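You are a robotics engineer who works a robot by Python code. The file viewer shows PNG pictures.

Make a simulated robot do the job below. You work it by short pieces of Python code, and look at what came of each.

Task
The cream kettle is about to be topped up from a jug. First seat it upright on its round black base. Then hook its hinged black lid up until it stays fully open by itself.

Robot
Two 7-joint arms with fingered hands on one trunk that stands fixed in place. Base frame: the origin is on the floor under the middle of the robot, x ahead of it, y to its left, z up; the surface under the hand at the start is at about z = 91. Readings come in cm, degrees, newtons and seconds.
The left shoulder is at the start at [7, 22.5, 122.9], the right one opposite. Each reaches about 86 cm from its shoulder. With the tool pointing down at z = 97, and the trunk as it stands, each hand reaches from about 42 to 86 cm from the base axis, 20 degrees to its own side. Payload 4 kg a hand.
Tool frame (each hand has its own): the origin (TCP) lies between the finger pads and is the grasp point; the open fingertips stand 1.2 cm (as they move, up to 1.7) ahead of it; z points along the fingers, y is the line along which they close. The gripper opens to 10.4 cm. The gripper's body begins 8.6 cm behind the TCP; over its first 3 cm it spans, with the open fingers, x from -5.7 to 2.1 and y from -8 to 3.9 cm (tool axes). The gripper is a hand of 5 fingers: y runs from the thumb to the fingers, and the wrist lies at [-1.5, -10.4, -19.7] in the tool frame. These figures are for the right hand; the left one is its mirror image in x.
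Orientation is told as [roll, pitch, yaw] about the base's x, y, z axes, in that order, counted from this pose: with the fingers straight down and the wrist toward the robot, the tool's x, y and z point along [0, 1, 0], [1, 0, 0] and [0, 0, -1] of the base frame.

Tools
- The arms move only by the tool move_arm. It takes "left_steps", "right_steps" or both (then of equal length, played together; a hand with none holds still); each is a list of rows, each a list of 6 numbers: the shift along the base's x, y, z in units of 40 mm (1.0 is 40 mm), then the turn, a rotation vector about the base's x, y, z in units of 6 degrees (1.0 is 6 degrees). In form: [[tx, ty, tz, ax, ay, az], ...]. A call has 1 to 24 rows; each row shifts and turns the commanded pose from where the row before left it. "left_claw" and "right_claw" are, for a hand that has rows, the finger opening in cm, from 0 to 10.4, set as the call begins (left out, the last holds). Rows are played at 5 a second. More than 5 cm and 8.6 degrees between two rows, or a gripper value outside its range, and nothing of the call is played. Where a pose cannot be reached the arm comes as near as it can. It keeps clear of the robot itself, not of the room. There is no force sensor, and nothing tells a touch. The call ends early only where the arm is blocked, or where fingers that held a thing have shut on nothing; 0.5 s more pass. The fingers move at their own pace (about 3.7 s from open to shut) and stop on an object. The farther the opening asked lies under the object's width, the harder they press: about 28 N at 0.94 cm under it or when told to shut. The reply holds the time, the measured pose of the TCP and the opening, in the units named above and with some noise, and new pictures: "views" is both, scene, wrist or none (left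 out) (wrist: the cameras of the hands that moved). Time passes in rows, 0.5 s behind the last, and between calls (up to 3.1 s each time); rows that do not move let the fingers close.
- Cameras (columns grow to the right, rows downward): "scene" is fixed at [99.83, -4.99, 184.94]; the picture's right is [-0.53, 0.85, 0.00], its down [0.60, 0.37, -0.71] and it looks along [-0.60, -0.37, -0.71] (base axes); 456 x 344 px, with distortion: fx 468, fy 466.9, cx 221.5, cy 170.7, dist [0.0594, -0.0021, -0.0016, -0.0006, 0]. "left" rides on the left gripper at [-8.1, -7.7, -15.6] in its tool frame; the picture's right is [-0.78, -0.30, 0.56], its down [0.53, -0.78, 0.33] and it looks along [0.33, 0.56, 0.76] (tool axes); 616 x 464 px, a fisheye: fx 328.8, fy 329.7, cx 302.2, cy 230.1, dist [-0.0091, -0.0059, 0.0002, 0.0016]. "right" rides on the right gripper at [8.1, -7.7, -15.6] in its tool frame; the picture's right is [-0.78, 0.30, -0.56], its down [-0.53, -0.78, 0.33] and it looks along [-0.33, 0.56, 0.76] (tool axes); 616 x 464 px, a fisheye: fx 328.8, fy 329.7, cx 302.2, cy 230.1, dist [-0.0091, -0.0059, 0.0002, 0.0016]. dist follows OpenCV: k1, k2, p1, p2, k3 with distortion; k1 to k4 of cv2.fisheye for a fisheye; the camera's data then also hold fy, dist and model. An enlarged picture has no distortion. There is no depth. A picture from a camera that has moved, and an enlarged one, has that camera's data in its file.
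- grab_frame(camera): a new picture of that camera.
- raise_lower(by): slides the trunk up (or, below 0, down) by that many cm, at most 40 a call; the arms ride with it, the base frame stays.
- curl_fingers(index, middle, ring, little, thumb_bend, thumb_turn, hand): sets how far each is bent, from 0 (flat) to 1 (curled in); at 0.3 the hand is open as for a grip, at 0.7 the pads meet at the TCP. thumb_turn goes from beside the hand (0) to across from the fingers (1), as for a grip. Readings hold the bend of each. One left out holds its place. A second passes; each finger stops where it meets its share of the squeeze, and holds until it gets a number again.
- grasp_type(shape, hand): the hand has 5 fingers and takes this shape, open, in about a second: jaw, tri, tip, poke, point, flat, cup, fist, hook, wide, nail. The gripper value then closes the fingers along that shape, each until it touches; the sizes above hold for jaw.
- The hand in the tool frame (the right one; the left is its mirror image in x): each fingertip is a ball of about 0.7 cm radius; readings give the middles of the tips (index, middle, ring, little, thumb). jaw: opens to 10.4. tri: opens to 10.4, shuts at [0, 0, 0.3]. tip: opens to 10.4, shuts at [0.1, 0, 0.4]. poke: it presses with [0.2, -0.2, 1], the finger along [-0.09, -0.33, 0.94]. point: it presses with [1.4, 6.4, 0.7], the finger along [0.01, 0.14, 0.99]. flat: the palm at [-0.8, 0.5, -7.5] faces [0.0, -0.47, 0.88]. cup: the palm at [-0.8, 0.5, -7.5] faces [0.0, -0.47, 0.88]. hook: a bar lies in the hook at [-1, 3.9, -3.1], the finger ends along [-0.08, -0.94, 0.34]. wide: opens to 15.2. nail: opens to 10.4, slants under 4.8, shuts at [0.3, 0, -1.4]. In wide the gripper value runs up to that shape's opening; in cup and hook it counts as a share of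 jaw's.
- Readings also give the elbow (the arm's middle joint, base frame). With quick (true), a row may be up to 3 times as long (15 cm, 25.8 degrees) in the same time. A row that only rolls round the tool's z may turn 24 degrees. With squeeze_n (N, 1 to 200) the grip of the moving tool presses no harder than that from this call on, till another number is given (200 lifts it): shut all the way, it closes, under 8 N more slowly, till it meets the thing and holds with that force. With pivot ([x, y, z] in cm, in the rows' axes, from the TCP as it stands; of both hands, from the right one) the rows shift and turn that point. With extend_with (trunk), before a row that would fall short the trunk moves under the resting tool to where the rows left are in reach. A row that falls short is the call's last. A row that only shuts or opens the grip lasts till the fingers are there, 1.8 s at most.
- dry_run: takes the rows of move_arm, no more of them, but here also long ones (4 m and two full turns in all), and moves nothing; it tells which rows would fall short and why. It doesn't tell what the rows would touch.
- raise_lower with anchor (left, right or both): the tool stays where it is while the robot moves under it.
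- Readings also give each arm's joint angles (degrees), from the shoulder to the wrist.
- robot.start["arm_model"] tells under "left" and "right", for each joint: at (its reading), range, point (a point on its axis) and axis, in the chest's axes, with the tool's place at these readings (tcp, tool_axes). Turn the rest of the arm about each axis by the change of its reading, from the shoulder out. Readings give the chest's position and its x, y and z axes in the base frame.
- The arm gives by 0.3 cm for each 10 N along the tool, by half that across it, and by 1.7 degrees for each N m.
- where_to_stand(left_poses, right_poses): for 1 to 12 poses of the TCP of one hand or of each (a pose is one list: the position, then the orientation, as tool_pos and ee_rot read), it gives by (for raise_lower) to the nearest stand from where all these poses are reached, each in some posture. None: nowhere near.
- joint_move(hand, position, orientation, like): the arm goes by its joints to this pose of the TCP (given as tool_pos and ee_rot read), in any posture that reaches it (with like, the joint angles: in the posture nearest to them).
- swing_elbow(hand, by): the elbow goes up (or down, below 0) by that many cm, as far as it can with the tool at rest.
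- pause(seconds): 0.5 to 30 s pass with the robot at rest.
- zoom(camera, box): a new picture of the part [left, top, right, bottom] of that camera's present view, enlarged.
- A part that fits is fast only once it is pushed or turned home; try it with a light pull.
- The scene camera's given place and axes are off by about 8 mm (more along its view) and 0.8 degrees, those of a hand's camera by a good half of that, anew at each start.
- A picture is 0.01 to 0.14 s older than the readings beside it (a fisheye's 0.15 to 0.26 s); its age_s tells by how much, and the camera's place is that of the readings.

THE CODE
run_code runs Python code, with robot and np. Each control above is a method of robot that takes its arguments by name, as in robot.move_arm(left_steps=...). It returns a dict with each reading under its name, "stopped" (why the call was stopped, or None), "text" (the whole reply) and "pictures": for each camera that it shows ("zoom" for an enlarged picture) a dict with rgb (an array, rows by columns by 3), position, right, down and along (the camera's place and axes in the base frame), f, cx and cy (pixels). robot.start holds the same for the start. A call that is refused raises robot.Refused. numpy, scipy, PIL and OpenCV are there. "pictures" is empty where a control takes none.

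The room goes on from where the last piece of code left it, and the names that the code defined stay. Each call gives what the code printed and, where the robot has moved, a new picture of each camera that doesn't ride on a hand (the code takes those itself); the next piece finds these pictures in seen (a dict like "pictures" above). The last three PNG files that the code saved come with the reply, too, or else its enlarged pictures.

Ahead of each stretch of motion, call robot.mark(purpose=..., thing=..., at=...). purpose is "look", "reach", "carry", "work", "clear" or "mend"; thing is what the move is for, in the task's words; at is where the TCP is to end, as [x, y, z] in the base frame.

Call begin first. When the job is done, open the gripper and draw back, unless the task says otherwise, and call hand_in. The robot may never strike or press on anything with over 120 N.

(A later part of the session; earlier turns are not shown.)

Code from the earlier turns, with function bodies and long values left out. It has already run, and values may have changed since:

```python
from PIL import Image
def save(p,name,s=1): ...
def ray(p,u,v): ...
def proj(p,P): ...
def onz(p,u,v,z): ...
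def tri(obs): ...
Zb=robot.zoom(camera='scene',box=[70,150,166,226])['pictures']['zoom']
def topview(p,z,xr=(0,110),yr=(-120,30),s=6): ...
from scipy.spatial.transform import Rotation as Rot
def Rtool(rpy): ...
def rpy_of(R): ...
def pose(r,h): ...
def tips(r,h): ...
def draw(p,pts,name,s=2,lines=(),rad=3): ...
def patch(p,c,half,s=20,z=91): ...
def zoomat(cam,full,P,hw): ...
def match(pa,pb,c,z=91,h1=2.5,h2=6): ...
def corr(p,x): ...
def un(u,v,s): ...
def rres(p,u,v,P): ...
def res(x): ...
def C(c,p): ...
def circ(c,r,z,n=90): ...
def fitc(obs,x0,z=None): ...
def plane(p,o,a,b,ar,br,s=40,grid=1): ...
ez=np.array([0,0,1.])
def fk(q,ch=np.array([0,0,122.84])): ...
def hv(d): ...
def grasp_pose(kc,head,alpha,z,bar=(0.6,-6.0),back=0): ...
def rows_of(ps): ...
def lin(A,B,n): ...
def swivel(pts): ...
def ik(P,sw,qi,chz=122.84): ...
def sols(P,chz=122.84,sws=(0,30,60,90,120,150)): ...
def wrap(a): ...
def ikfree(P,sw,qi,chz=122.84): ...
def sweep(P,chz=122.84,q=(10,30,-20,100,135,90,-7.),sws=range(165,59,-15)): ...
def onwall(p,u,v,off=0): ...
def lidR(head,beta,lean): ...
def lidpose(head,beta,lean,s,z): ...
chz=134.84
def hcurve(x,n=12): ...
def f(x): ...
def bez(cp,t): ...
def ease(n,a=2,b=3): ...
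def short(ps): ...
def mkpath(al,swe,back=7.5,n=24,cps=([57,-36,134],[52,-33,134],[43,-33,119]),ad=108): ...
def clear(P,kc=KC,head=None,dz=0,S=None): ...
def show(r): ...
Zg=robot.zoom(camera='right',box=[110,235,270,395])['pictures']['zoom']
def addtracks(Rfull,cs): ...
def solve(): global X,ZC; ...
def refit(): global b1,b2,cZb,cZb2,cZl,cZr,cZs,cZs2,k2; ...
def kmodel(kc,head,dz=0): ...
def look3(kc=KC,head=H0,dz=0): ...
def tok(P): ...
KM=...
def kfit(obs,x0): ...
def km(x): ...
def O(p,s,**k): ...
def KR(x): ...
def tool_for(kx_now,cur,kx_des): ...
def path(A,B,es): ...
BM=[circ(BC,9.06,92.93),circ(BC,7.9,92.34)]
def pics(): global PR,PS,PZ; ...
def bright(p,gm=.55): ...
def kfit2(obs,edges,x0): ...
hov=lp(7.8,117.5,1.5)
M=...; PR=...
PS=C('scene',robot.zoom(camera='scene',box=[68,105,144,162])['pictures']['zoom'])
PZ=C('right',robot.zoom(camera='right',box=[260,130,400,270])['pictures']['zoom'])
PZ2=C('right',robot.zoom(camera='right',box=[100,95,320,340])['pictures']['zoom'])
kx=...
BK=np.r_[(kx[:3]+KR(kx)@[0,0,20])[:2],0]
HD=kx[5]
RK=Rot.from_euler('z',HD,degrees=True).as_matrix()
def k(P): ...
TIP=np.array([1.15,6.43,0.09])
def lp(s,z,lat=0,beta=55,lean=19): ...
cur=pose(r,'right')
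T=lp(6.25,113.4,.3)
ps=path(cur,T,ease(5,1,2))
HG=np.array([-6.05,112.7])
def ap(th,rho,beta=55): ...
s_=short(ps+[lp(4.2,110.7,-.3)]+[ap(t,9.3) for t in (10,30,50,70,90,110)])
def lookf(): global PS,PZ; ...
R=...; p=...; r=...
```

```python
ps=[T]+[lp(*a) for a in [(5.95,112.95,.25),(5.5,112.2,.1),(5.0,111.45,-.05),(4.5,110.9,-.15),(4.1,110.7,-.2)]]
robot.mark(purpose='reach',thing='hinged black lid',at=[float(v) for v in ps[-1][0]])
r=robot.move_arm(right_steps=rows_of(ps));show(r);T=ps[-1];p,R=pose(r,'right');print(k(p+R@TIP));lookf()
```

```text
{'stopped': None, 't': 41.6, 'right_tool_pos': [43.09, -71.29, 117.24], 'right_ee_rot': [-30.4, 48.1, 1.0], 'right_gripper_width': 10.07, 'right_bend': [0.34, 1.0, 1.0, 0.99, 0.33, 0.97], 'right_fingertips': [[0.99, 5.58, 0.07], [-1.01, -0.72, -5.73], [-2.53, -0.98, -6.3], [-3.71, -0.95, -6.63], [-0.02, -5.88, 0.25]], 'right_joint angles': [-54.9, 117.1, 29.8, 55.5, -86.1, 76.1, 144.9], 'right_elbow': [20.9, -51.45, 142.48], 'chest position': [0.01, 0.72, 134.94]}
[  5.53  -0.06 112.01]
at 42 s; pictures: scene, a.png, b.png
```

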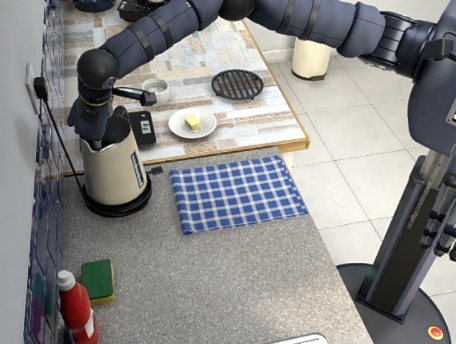

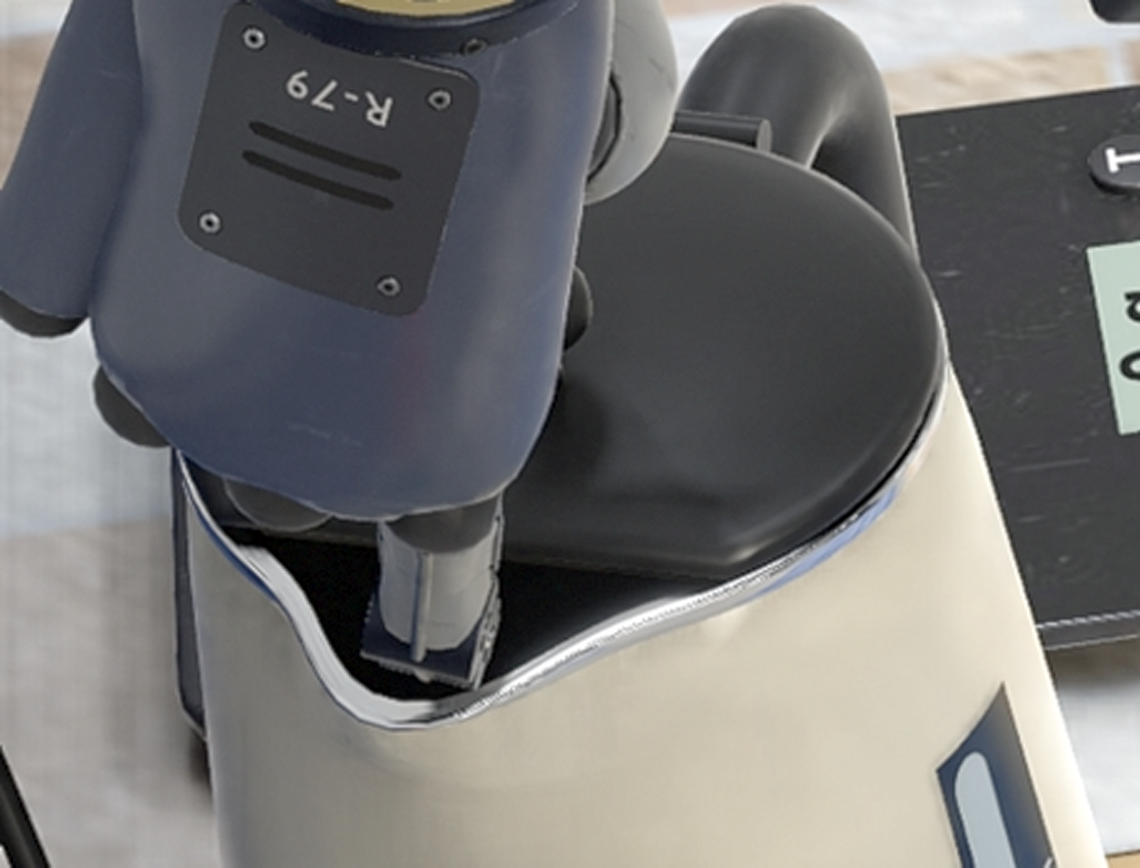

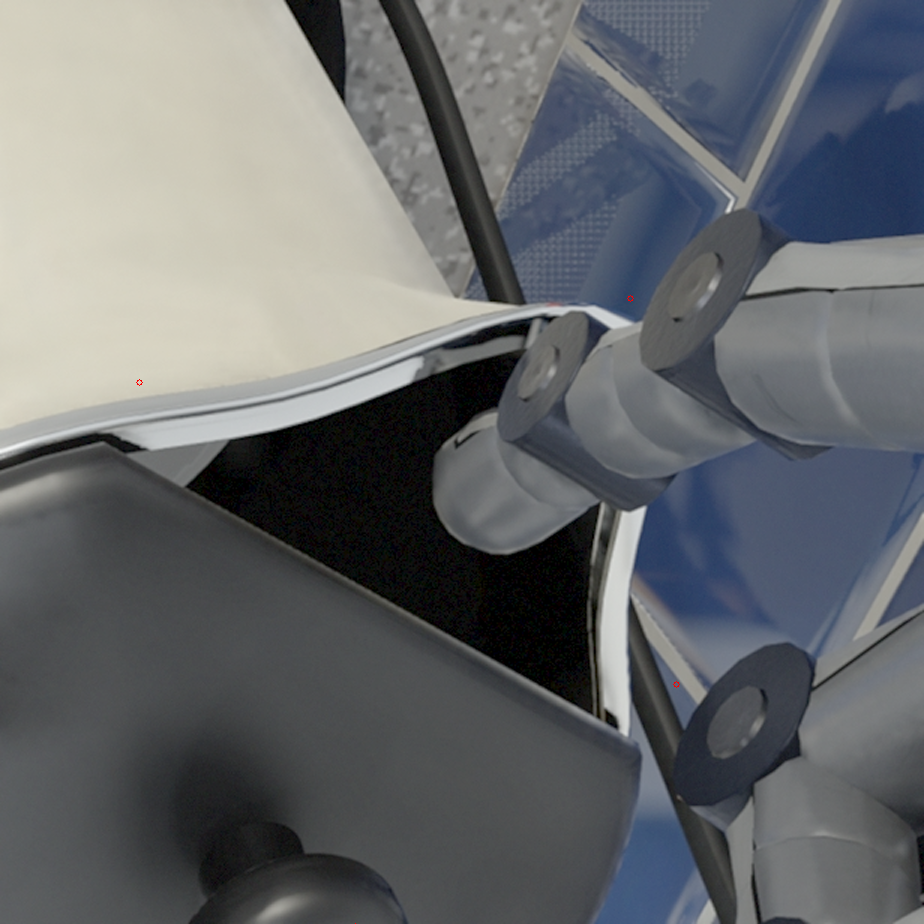

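```python
print(k(tips(r,'right')[0]))
kxt=kfit(O(PS,2.5,cB=(218,526),cA=(738,562),hA=(764,134))+O(PZ,1.5,cB=(640,750),cA=(108,447)),kx)
print('tip in kettle frame',(tips(r,'right')[0]-kxt[:3])@KR(kxt))
back=ps[::-1]+[lp(6.2,113.7,.3)]
robot.mark(purpose='mend',thing='hinged black lid',at=[float(v) for v in back[-1][0]])
r=robot.move_arm(right_steps=rows_of(back));show(r);T=back[-1];p,R=pose(r,'right');print(k(p+R@TIP));lookf()
zs=C('scene',robot.zoom(camera='scene',box=[70,150,172,226])['pictures']['zoom']);draw(bright(zs),[],'c.png',2.5,BM[:1])
```

```text
[  5.02   0.02 112.71]
pose [ 40.91 -72.74  92.65   0.95   0.31  24.02] rms 0.06160304042517558
tip in kettle frame [ 5.84  0.23 20.09]
{'stopped': None, 't': 43.3, 'right_tool_pos': [43.82, -70.84, 119.0], 'right_ee_rot': [-30.9, 50.7, 0.2], 'right_gripper_width': 10.74, 'right_bend': [0.29, 1.0, 1.0, 0.99, 0.33, 0.97], 'right_fingertips': [[1.52, 6.17, 0.03], [-1.01, -0.72, -5.73], [-2.53, -0.98, -6.3], [-3.71, -0.95, -6.63], [-0.02, -5.88, 0.25]], 'right_joint angles': [-55.3, 120.7, 29.4, 52.9, -84.3, 79.9, 144.1], 'right_elbow': [22.56, -50.34, 143.61], 'chest position': [-0.03, -0.08, 134.89]}
[  6.14   0.08 113.6 ]
at 43 s; pictures: scene, a.png, b.png, c.png
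```

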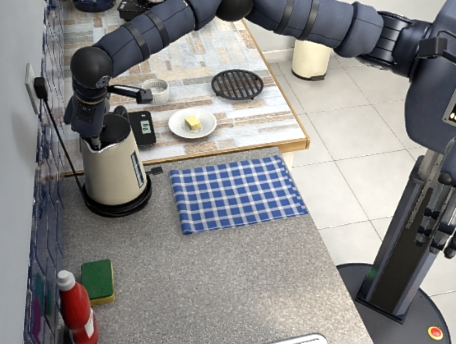

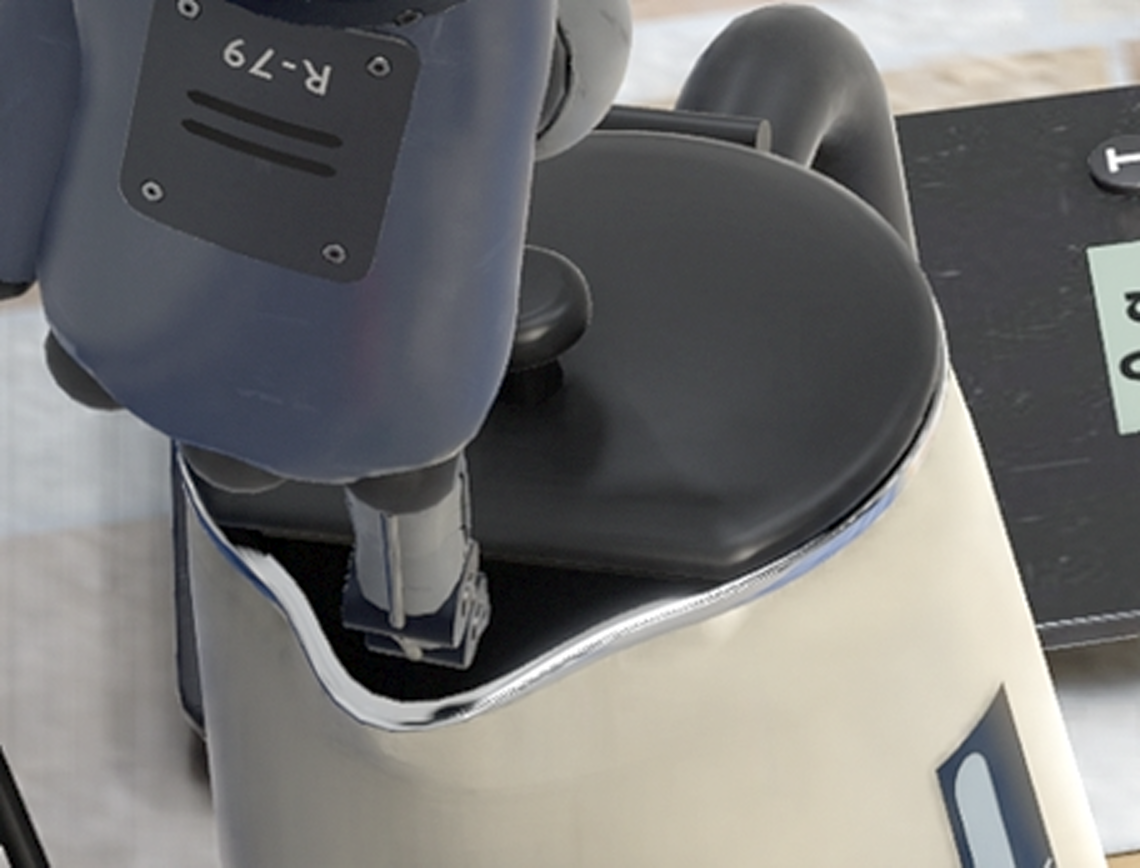

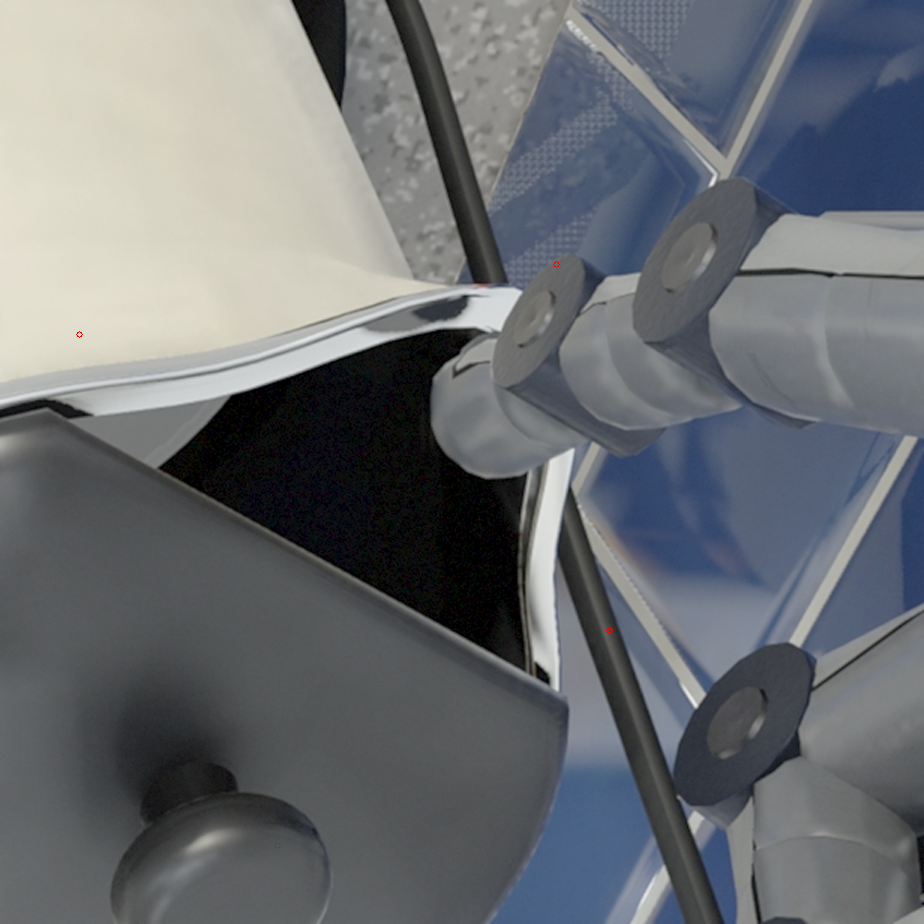

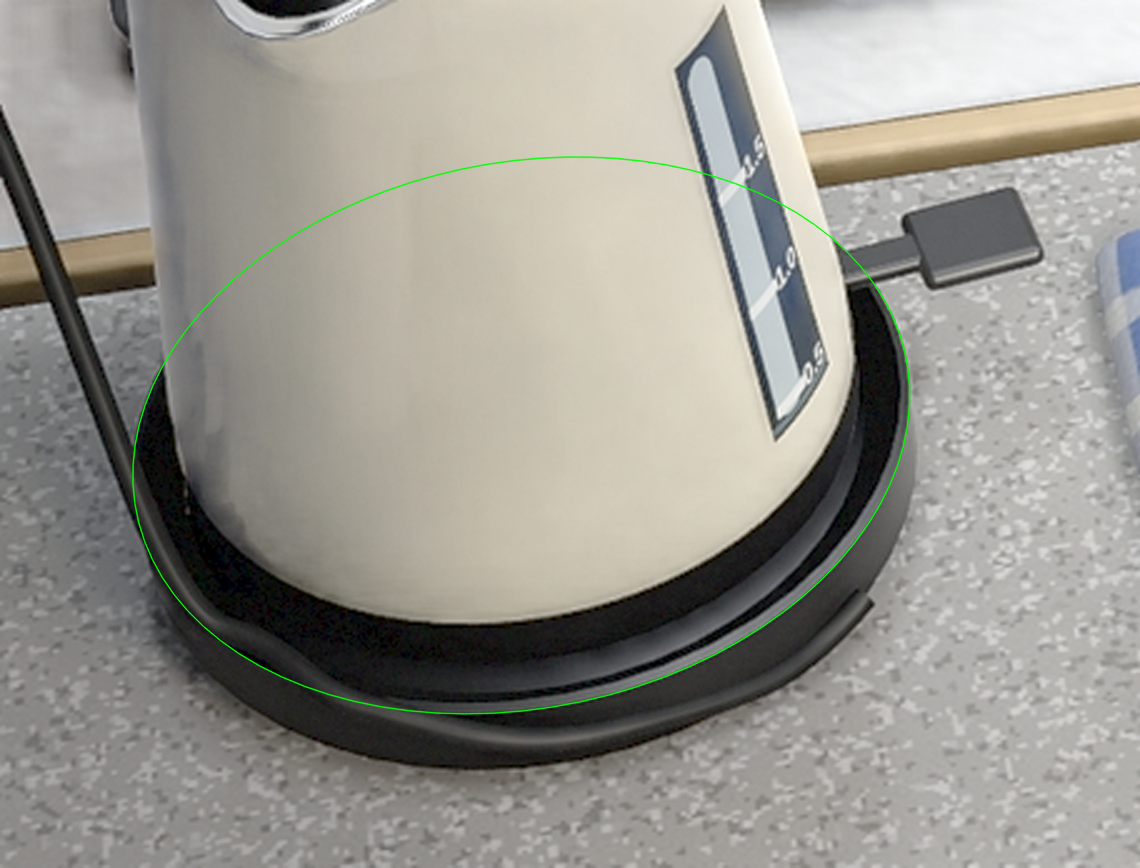

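```python
PZ2=C('right',robot.zoom(camera='right',box=[110,100,350,360])['pictures']['zoom']);draw(bright(PZ2),[],'a.png',2,BM[:1])
# side profile of the knob from the early close view
Image.fromarray(plane(bright(C('right',Zg)),np.array([61.2,-34.19,0]),hv(68),ez,(-4,4),(109.5,114.5),120)).save('b.png')
```

```text
at 43 s; pictures: a.png, b.png
```

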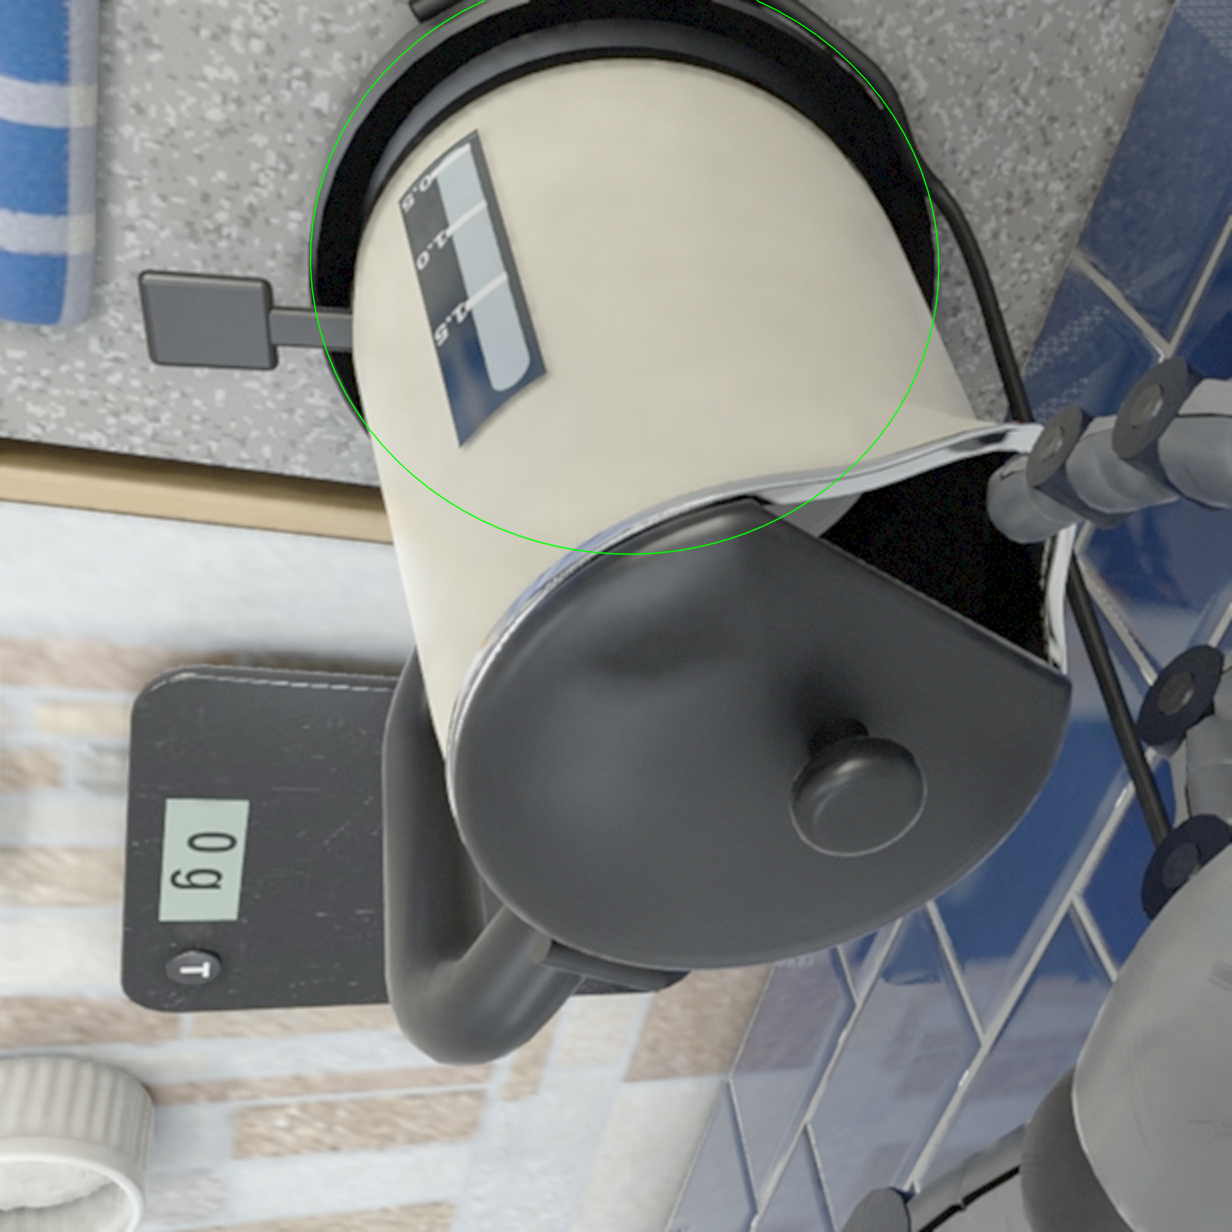

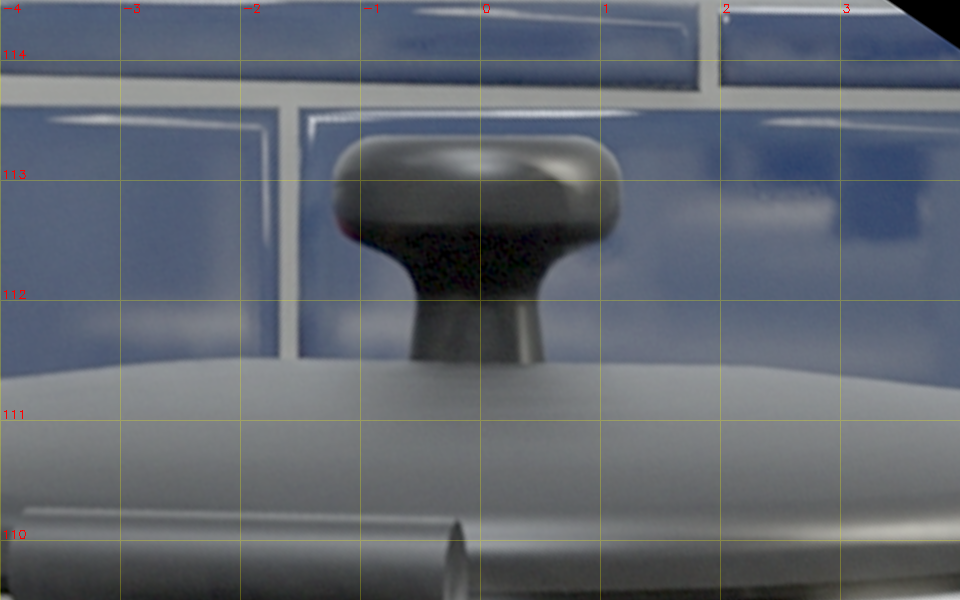

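```python
obs=O(PS,2.5,cB=(218,526),cA=(738,562),hA=(764,134),knob=(510,289))+O(zs,2.5,sw=(973,234))+O(PZ2,2,knob=(864,806),cB=(1071,684),cA=(752,499),hA=(541,948),sw=(206,320))
kx2=kfit(obs,kx)
# base rim as seen in this same pair of views
o=[(C('scene',Zb),*un(u,v,2)) for u,v in [(133,355),(160,280),(215,212),(300,160),(400,130),(480,123),(560,128),(650,160),(720,225),(752,300),(747,370),(702,447),(620,512),(520,557),(400,574)]]
o+=[(PZ2,*un(u,v,2)) for u,v in [(308,262),(318,180),(360,88),(420,24),(370,436),(328,365),(939,262),(932,320)]]*2
bb=fitc(o,[41,-73,9,93]);print(bb);print('offset',(np.r_[kx2[:2]-bb[0][:2],0])@RK,'top',(np.r_[(kx2[:3]+KR(kx2)@[0,0,20])[:2]-bb[0][:2],0])@RK)
# scene camera alone: shift of top and bottom since the release
PSo=C('scene',robot.zoom(camera='scene',box=[50,85,200,225])['pictures']['zoom']);draw(bright(PSo,.7),[],'a.png',3)
for n,a,b,zz in [('cB',(216,560),(218,526),112.3),('cA',(738,597),(738,562),112.3),('hA',(755,162),(764,134),112.3)]:
    print(n,(onz(PS,*un(*b,2.5),zz)-onz(PS,*un(*a,2.5),zz))@RK)
print('sw',(onz(zs,*un(973,234,2.5),94.8)-onz(PSo,*un(915,645,3),94.8))@RK)
```

```text
pose [ 41.2  -73.02  92.48   0.21  -0.64  23.91] rms 0.0771282760556264
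(array([ 41.54, -72.76,   9.08,  93.06]), np.float64(0.09825934286181348))
offset [-0.41 -0.09  0.  ] top [-0.64 -0.16  0.  ]
cB [-0.77 -0.23  0.  ]
cA [-0.79 -0.22  0.  ]
hA [-0.74 -0.06  0.  ]
sw [-0.58 -0.01  0.  ]
at 43 s; pictures: a.png
```

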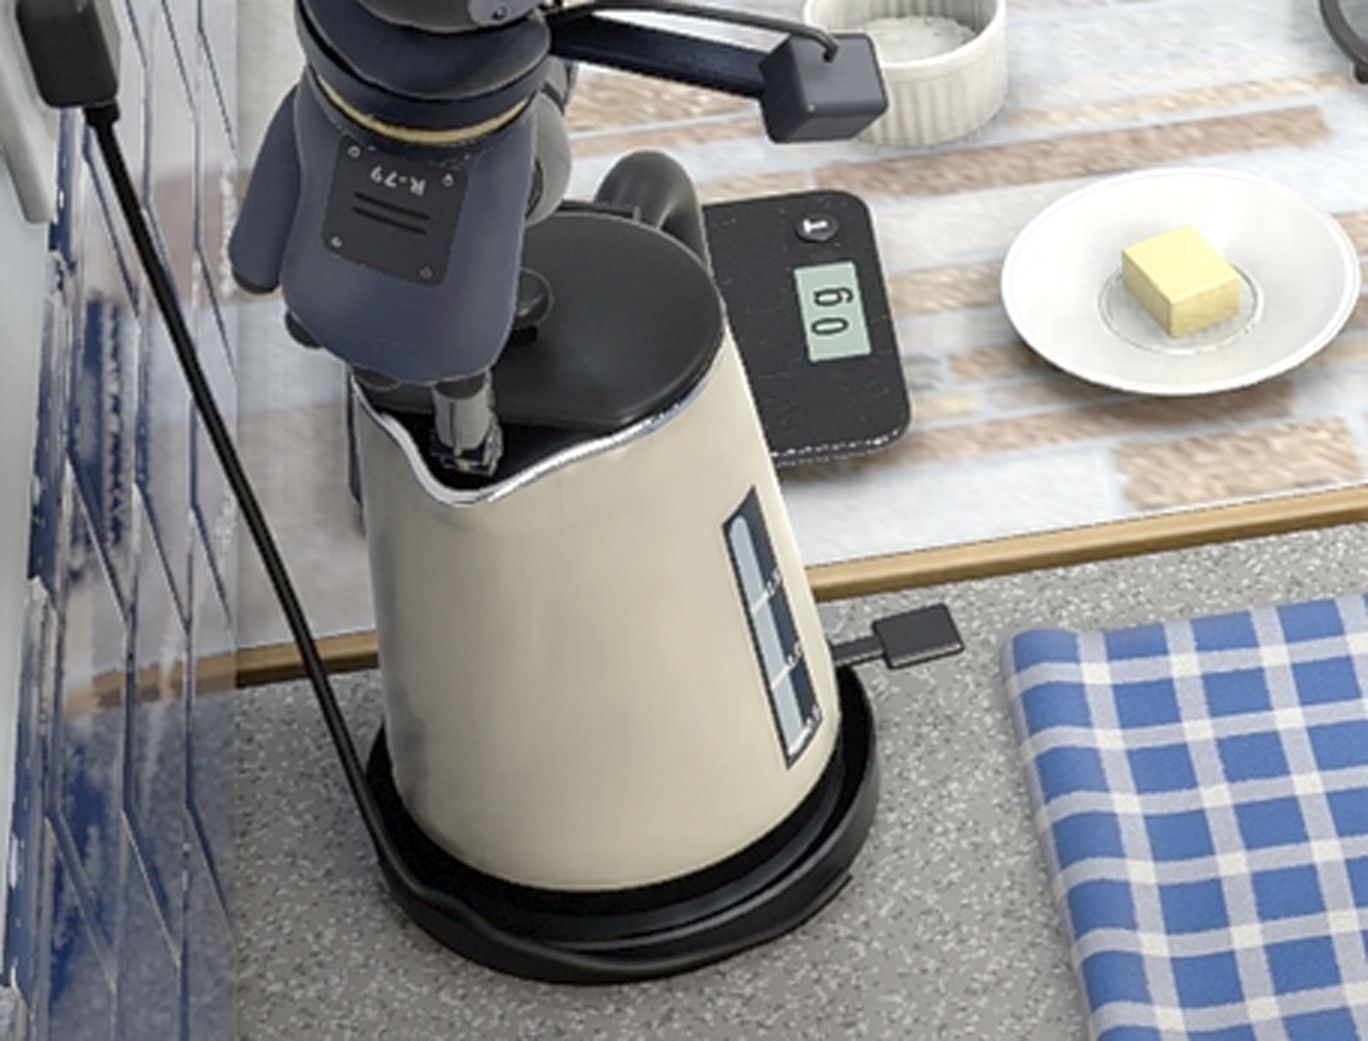

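```python
kx=kx2;BK=np.r_[(kx[:3]+KR(kx)@[0,0,20.5])[:2],0];HD=kx[5];RK=Rot.from_euler('z',HD,degrees=True).as_matrix()
print('knob',k(kx[:3]+KR(kx)@KM['knob']),'hinge',k(kx[:3]+KR(kx)@KM['hA']))
TIP=np.array([1.2,6.38,0.07])
cur=pose(r,'right');t0=k(cur[0]+cur[1]@TIP);print(t0)
RH=cur[1]
def tp(s,lat,z,R=None):
    R=RH if R is None else R
    return BK+RK@[s,lat,z]-R@TIP,R
ps=[cur]+[tp(*a) for a in [(6.3,t0[1]*.8,113.95),(5.2,t0[1]*.5,114.2),(4.2,t0[1]*.2,114.15),(3.6,0,114.05),(3.3,0,114.03)]]
robot.mark(purpose='reach',thing='hinged black lid',at=[float(v) for v in ps[-1][0]])
r=robot.move_arm(right_steps=rows_of(ps));show(r);T=ps[-1];p,R=pose(r,'right');print(k(p+R@TIP))
def lidm(phi):
    Rl=Rot.from_euler('y',-phi,degrees=True).as_matrix();h=np.array([-6.13,0,19.89])
    c=circ([0,0],5.93,19.95);c[:,0]=np.minimum(c[:,0],4.33)
    return [kx[:3]+((l-h)@Rl.T+h)@KR(kx).T for l in (c,circ([1.33,0],1.2,22.2))]
def lookl(phi,box=[68,85,160,160]):
    global PS,PZ,PR
    PS=C('scene',robot.zoom(camera='scene',box=box)['pictures']['zoom']);draw(bright(PS,.7),[],'a.png',2.5,lidm(phi))
    PZ=C('right',robot.zoom(camera='right',box=[250,150,370,270])['pictures']['zoom']);draw(bright(PZ),[],'b.png',1.5,lidm(phi))
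    PR=C('right',robot.grab_frame(camera='right')['pictures']['right']);draw(bright(PR,.8),[],'c.png',2,lidm(phi)+km(kx))
lookl(0)
```

```text
knob [  1.31  -0.01 115.04] hinge [ -6.13   1.37 112.3 ]
[  7.12   0.5  113.63]
{'stopped': None, 't': 44.5, 'right_tool_pos': [40.62, -72.81, 119.42], 'right_ee_rot': [-30.9, 50.6, 0.2], 'right_gripper_width': 10.74, 'right_bend': [0.29, 1.0, 1.0, 0.99, 0.33, 0.97], 'right_fingertips': [[1.52, 6.17, 0.03], [-1.01, -0.72, -5.73], [-2.53, -0.98, -6.3], [-3.71, -0.95, -6.63], [-0.02, -5.88, 0.25]], 'right_joint angles': [-48.2, 115.4, 26.1, 57.4, -88.4, 80.5, 143.1], 'right_elbow': [19.33, -51.83, 143.41], 'chest position': [-0.02, -0.04, 134.89]}
[  3.41  -0.01 114.06]
at 45 s; pictures: scene, a.png, b.png, c.png
```

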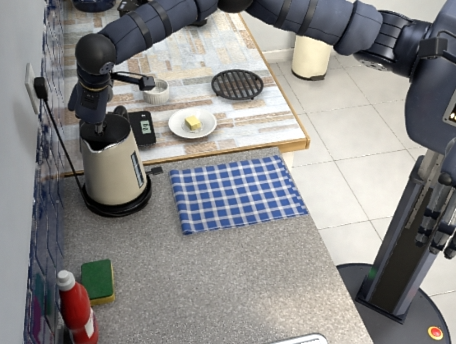

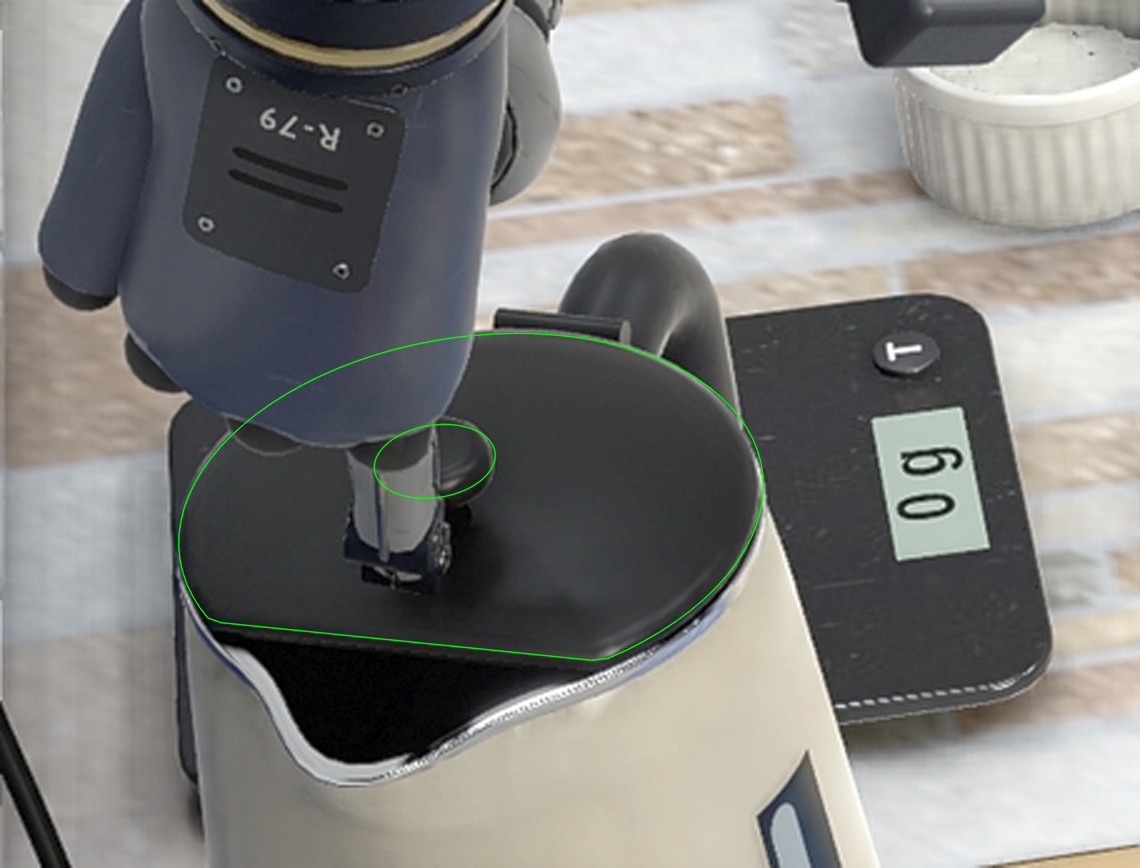

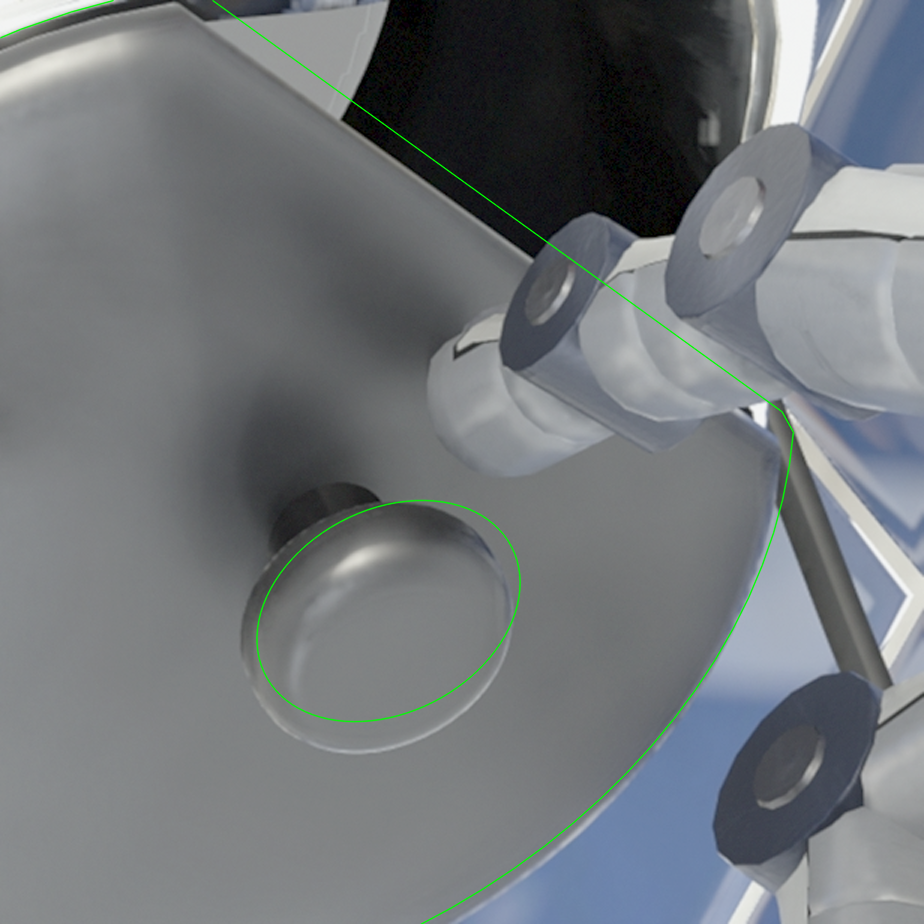

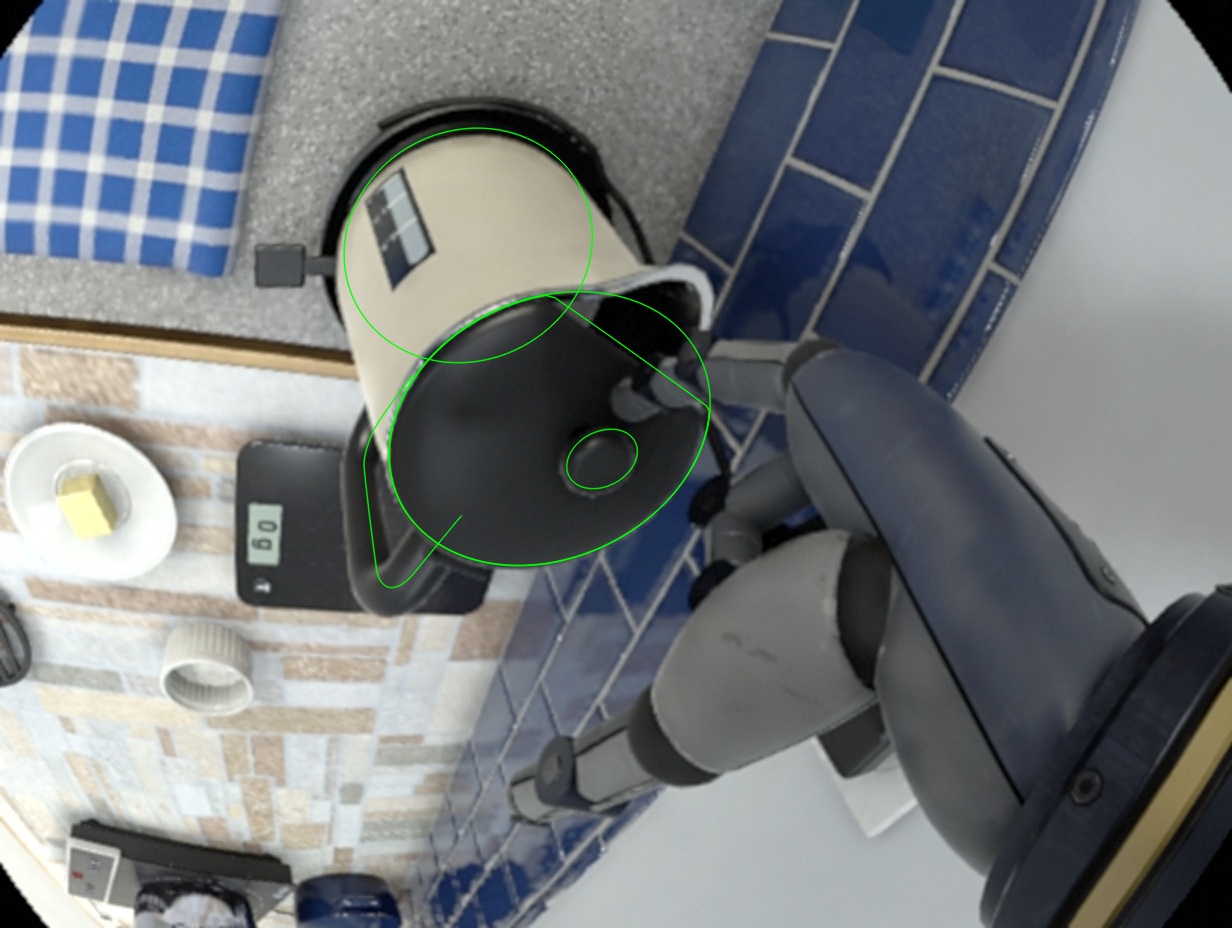

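```python
r=robot.pause(seconds=0.5);p,R=pose(r,'right');print(k(p+R@TIP),r['right_fingertips'][0])
PS=C('scene',robot.zoom(camera='scene',box=[68,100,144,157])['pictures']['zoom']);draw(bright(PS,.6),[p+R@TIP,p+R@[1.9,6.08,-1.64],p+R@[1.9,5.27,-4.08]],'a.png',3,lidm(0))
PZ=C('right',robot.zoom(camera='right',box=[250,150,370,270])['pictures']['zoom']);draw(bright(PZ),[p+R@TIP,p+R@[1.9,6.08,-1.64],p+R@[1.9,5.27,-4.08]],'b.png',1.5,lidm(0))
d0=RK.T@RH@np.array([0,.2,.98]);print('finger dir',d0)
def handR(phi,gain=.62,yawg=-.25):
    return RK@Rot.from_euler('yz',[-gain*phi,yawg*phi],degrees=True).as_matrix()@RK.T@RH
for phi in (0,20,40,60,80,95,110):
    Rh=handR(phi);dd=RK.T@Rh@np.array([0,.2,.98]);w=np.array([-np.sin(np.radians(phi)),0,np.cos(np.radians(phi))])
    P=tp(-6.13+9.2*np.cos(np.radians(phi+10)),0,112.3+9.2*np.sin(np.radians(phi+10)),Rh);W=P[0]+Rh@[-1.5,-10.4,-19.7]
    print(phi,dd,'angle to lid',round(np.degrees(np.arcsin(-dd@w))),W,round(np.linalg.norm(W-[7,-22.5,chz])),'thumb',k(P[0]+Rh@[0,-5.9,.25]),'cam',k(P[0]+Rh@[8.1,-7.7,-15.6]))
print(short([(p,R)]+[tp(-6.13+9.2*np.cos(np.radians(phi+10)),0,112.3+9.2*np.sin(np.radians(phi+10)),handR(phi)) for phi in range(0,121,8)]))
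```

```text
[  3.45   0.01 114.05] [1.52, 6.17, 0.03]
finger dir [-0.68 -0.25 -0.69]
0 [-0.68 -0.25 -0.69] angle to lid 43 [ 47.25 -64.14 138.51] 58 thumb [ -4.32   1.96 123.69] cam [  7.4   13.29 131.07]
20 [-0.54 -0.2  -0.82] angle to lid 36 [ 41.78 -66.68 142.31] 57 thumb [ -7.14   2.75 124.91] cam [  3.67  13.18 134.63]
40 [-0.37 -0.19 -0.91] angle to lid 27 [ 35.09 -68.77 144.38] 55 thumb [-10.4    3.78 125.2 ] cam [ -1.01  13.64 136.81]
60 [-0.19 -0.21 -0.96] angle to lid 18 [ 27.76 -70.23 144.43] 53 thumb [-13.77   4.92 124.37] cam [ -6.13  14.61 137.32]
80 [-0.01 -0.26 -0.97] angle to lid 9 [ 20.49 -70.93 142.34] 51 thumb [-16.88   6.   122.33] cam [-11.15  15.97 136.03]
95 [ 0.12 -0.32 -0.94] angle to lid 2 [ 15.47 -70.94 139.4 ] 49 thumb [-18.83   6.68 120.04] cam [-14.5   17.16 133.88]
110 [ 0.23 -0.4  -0.89] angle to lid -5 [ 11.15 -70.52 135.37] 48 thumb [-20.28   7.18 117.18] cam [-17.26  18.39 130.79]
every row is in reach
at 45 s; pictures: scene, a.png, b.png
```

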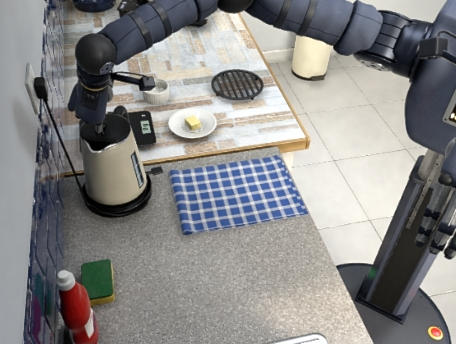

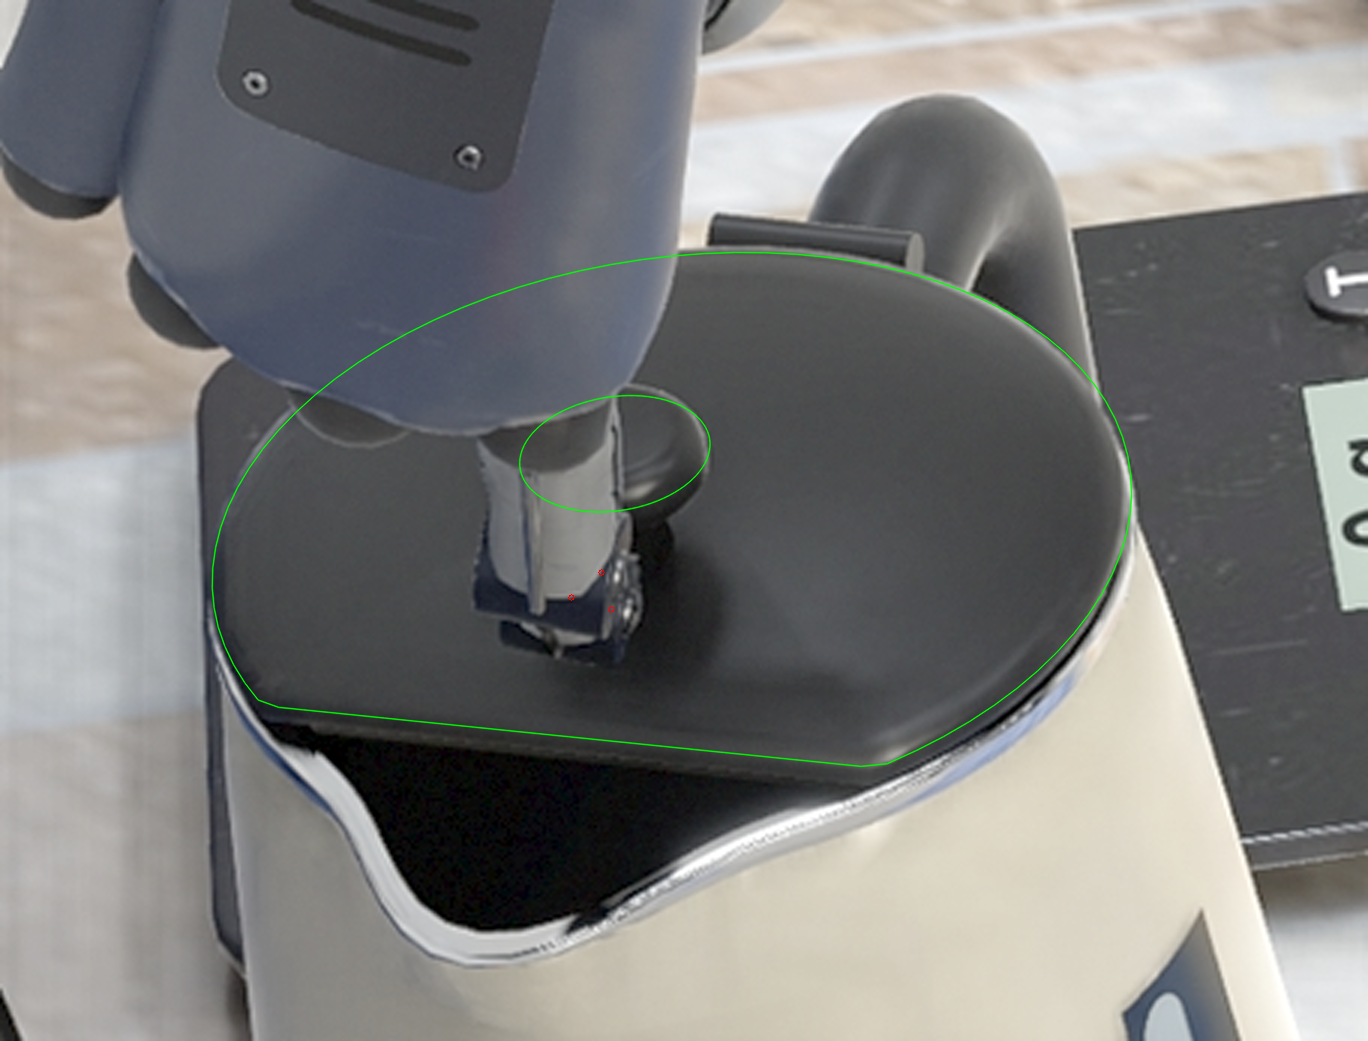

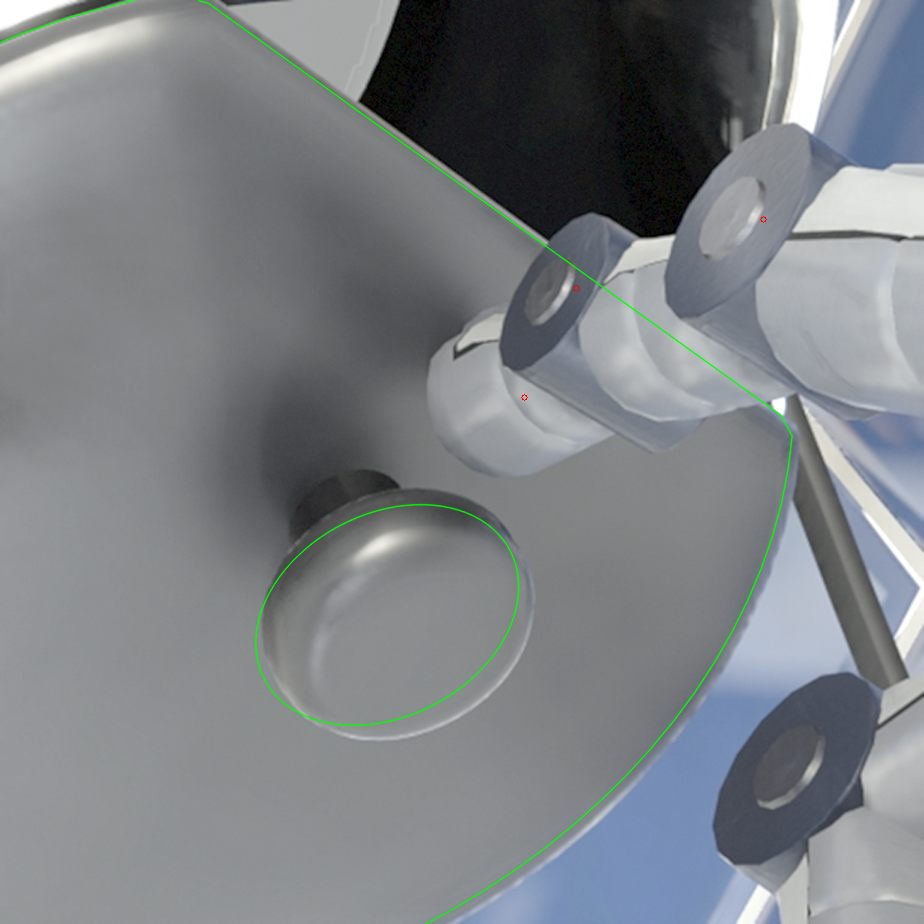

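```python
Dp,e1=tri([(PS,*un(630,606,3)),(PZ,*un(551,292,1.5))]);Pp,e2=tri([(PS,*un(621,580,3)),(PZ,*un(732,217,1.5))]);Kn,e3=tri([(PS,*un(613,454,3)),(PZ,*un(399,613,1.5))])
print('DIP',R.T@(Dp-p),e1,'PIP',R.T@(Pp-p),e2,'knob',k(Kn),e3)
guess=Dp+R@(np.array([1.11,6.47,.11])-[1.88,6.13,-1.64])
o,dd=ray(PZ,*un(503,400,1.5));Tp=o+dd*((guess-o)@dd);print('tip',k(Tp),k(guess),'tool',R.T@(Tp-p),'reading',k(tips(r,'right')[0]))
def handR(phi,gain=.85,yawg=-.2):
    return RK@Rot.from_euler('yz',[-gain*phi,yawg*phi],degrees=True).as_matrix()@RK.T@RH
for phi in (0,20,40,60,80,95,110):
    Rh=handR(phi);dd=RK.T@Rh@np.array([0,.2,.98]);w=np.array([-np.sin(np.radians(phi)),0,np.cos(np.radians(phi))])
    P=tp(-6.13+9.2*np.cos(np.radians(phi+10)),0,112.3+9.2*np.sin(np.radians(phi+10)),Rh);W=P[0]+Rh@[-1.5,-10.4,-19.7]
    print(phi,dd,'angle to lid',round(np.degrees(np.arcsin(-dd@w))),W,round(np.linalg.norm(W-[7,-22.5,chz])),'thumb',k(P[0]+Rh@[0,-5.9,.25]))
print(short([(p,R)]+[tp(-6.13+9.2*np.cos(np.radians(phi+10)),0,112.3+9.2*np.sin(np.radians(phi+10)),handR(phi)) for phi in range(0,121,8)]))
```

```text
DIP [ 2.08  5.97 -1.56] [0.02 0.02] PIP [ 2.09  5.3  -3.91] [0.05 0.05] knob [  1.43   0.03 114.78] [0. 0.]
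tip [  3.31   0.11 114.  ] [  3.3    0.1  114.01] tool [1.32 6.32 0.19] reading [  3.35   0.37 114.13]
0 [-0.68 -0.25 -0.69] angle to lid 43 [ 47.25 -64.14 138.51] 58 thumb [ -4.32   1.96 123.69]
20 [-0.47 -0.22 -0.86] angle to lid 40 [ 39.76 -67.4  142.31] 56 thumb [ -7.8    2.63 124.15]
40 [-0.21 -0.22 -0.95] angle to lid 36 [ 31.14 -70.06 143.34] 54 thumb [-11.32   3.54 123.42]
60 [ 0.05 -0.27 -0.96] angle to lid 32 [ 22.36 -71.88 141.42] 52 thumb [-14.48   4.44 121.48]
80 [ 0.3  -0.35 -0.89] angle to lid 27 [ 14.42 -72.79 136.67] 51 thumb [-16.93   5.13 118.45]
95 [ 0.46 -0.42 -0.78] angle to lid 23 [  9.58 -72.9  131.48] 51 thumb [-18.12   5.38 115.61]
110 [ 0.58 -0.5  -0.64] angle to lid 19 [  6.08 -72.62 125.17] 51 thumb [-18.65   5.31 112.44]
every row is in reach
at 45 s; pictures: scene
```

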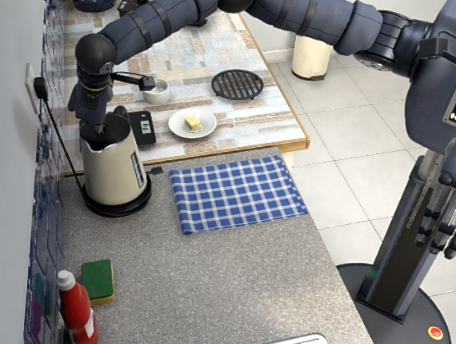

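```python
TIP=np.array([1.32,6.32,0.19]);HG=np.array([-6.03,112.42])
def arcp(phi,rho=9.2,lat=0.05,rphi=None):
    a=np.radians(phi+9.6);return tp(HG[0]+rho*np.cos(a),lat,HG[1]+rho*np.sin(a),handR(phi if rphi is None else rphi))
cur=pose(r,'right');RH=cur[1]
ps=[cur,arcp(0,9.27)]+[arcp(f) for f in (2,5,9,14,19,24,29,33,35)]
robot.mark(purpose='work',thing='hinged black lid',at=[float(v) for v in arcp(95)[0]])
r=robot.move_arm(right_steps=rows_of(ps)+[[0]*6]);show(r);T=ps[-1]
def polar():
    p,R=pose(r,'right');t=k(p+R@TIP);print('tip',t,'rho',np.hypot(t[0]-HG[0],t[2]-HG[1]),'phi',np.degrees(np.arctan2(t[2]-HG[1],t[0]-HG[0]))-9.6)
polar();lookl(35)
```

```text
{'stopped': None, 't': 47.4, 'right_tool_pos': [35.71, -74.09, 121.81], 'right_ee_rot': [-18.2, 22.6, 1.1], 'right_gripper_width': 10.85, 'right_bend': [0.28, 1.0, 1.0, 0.99, 0.33, 0.97], 'right_fingertips': [[1.31, 6.36, -0.12], [-1.01, -0.72, -5.73], [-2.53, -0.98, -6.3], [-3.71, -0.95, -6.63], [-0.02, -5.88, 0.25]], 'right_joint angles': [-8.0, 83.2, 35.5, 70.7, -112.6, 92.6, 143.2], 'right_elbow': [8.2, -55.42, 131.95], 'chest position': [0.06, -0.08, 134.89]}
tip [  0.4    0.25 118.83] rho 9.083769104487775 phi 35.31800449807818
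at 47 s; pictures: scene, a.png, b.png, c.png
```

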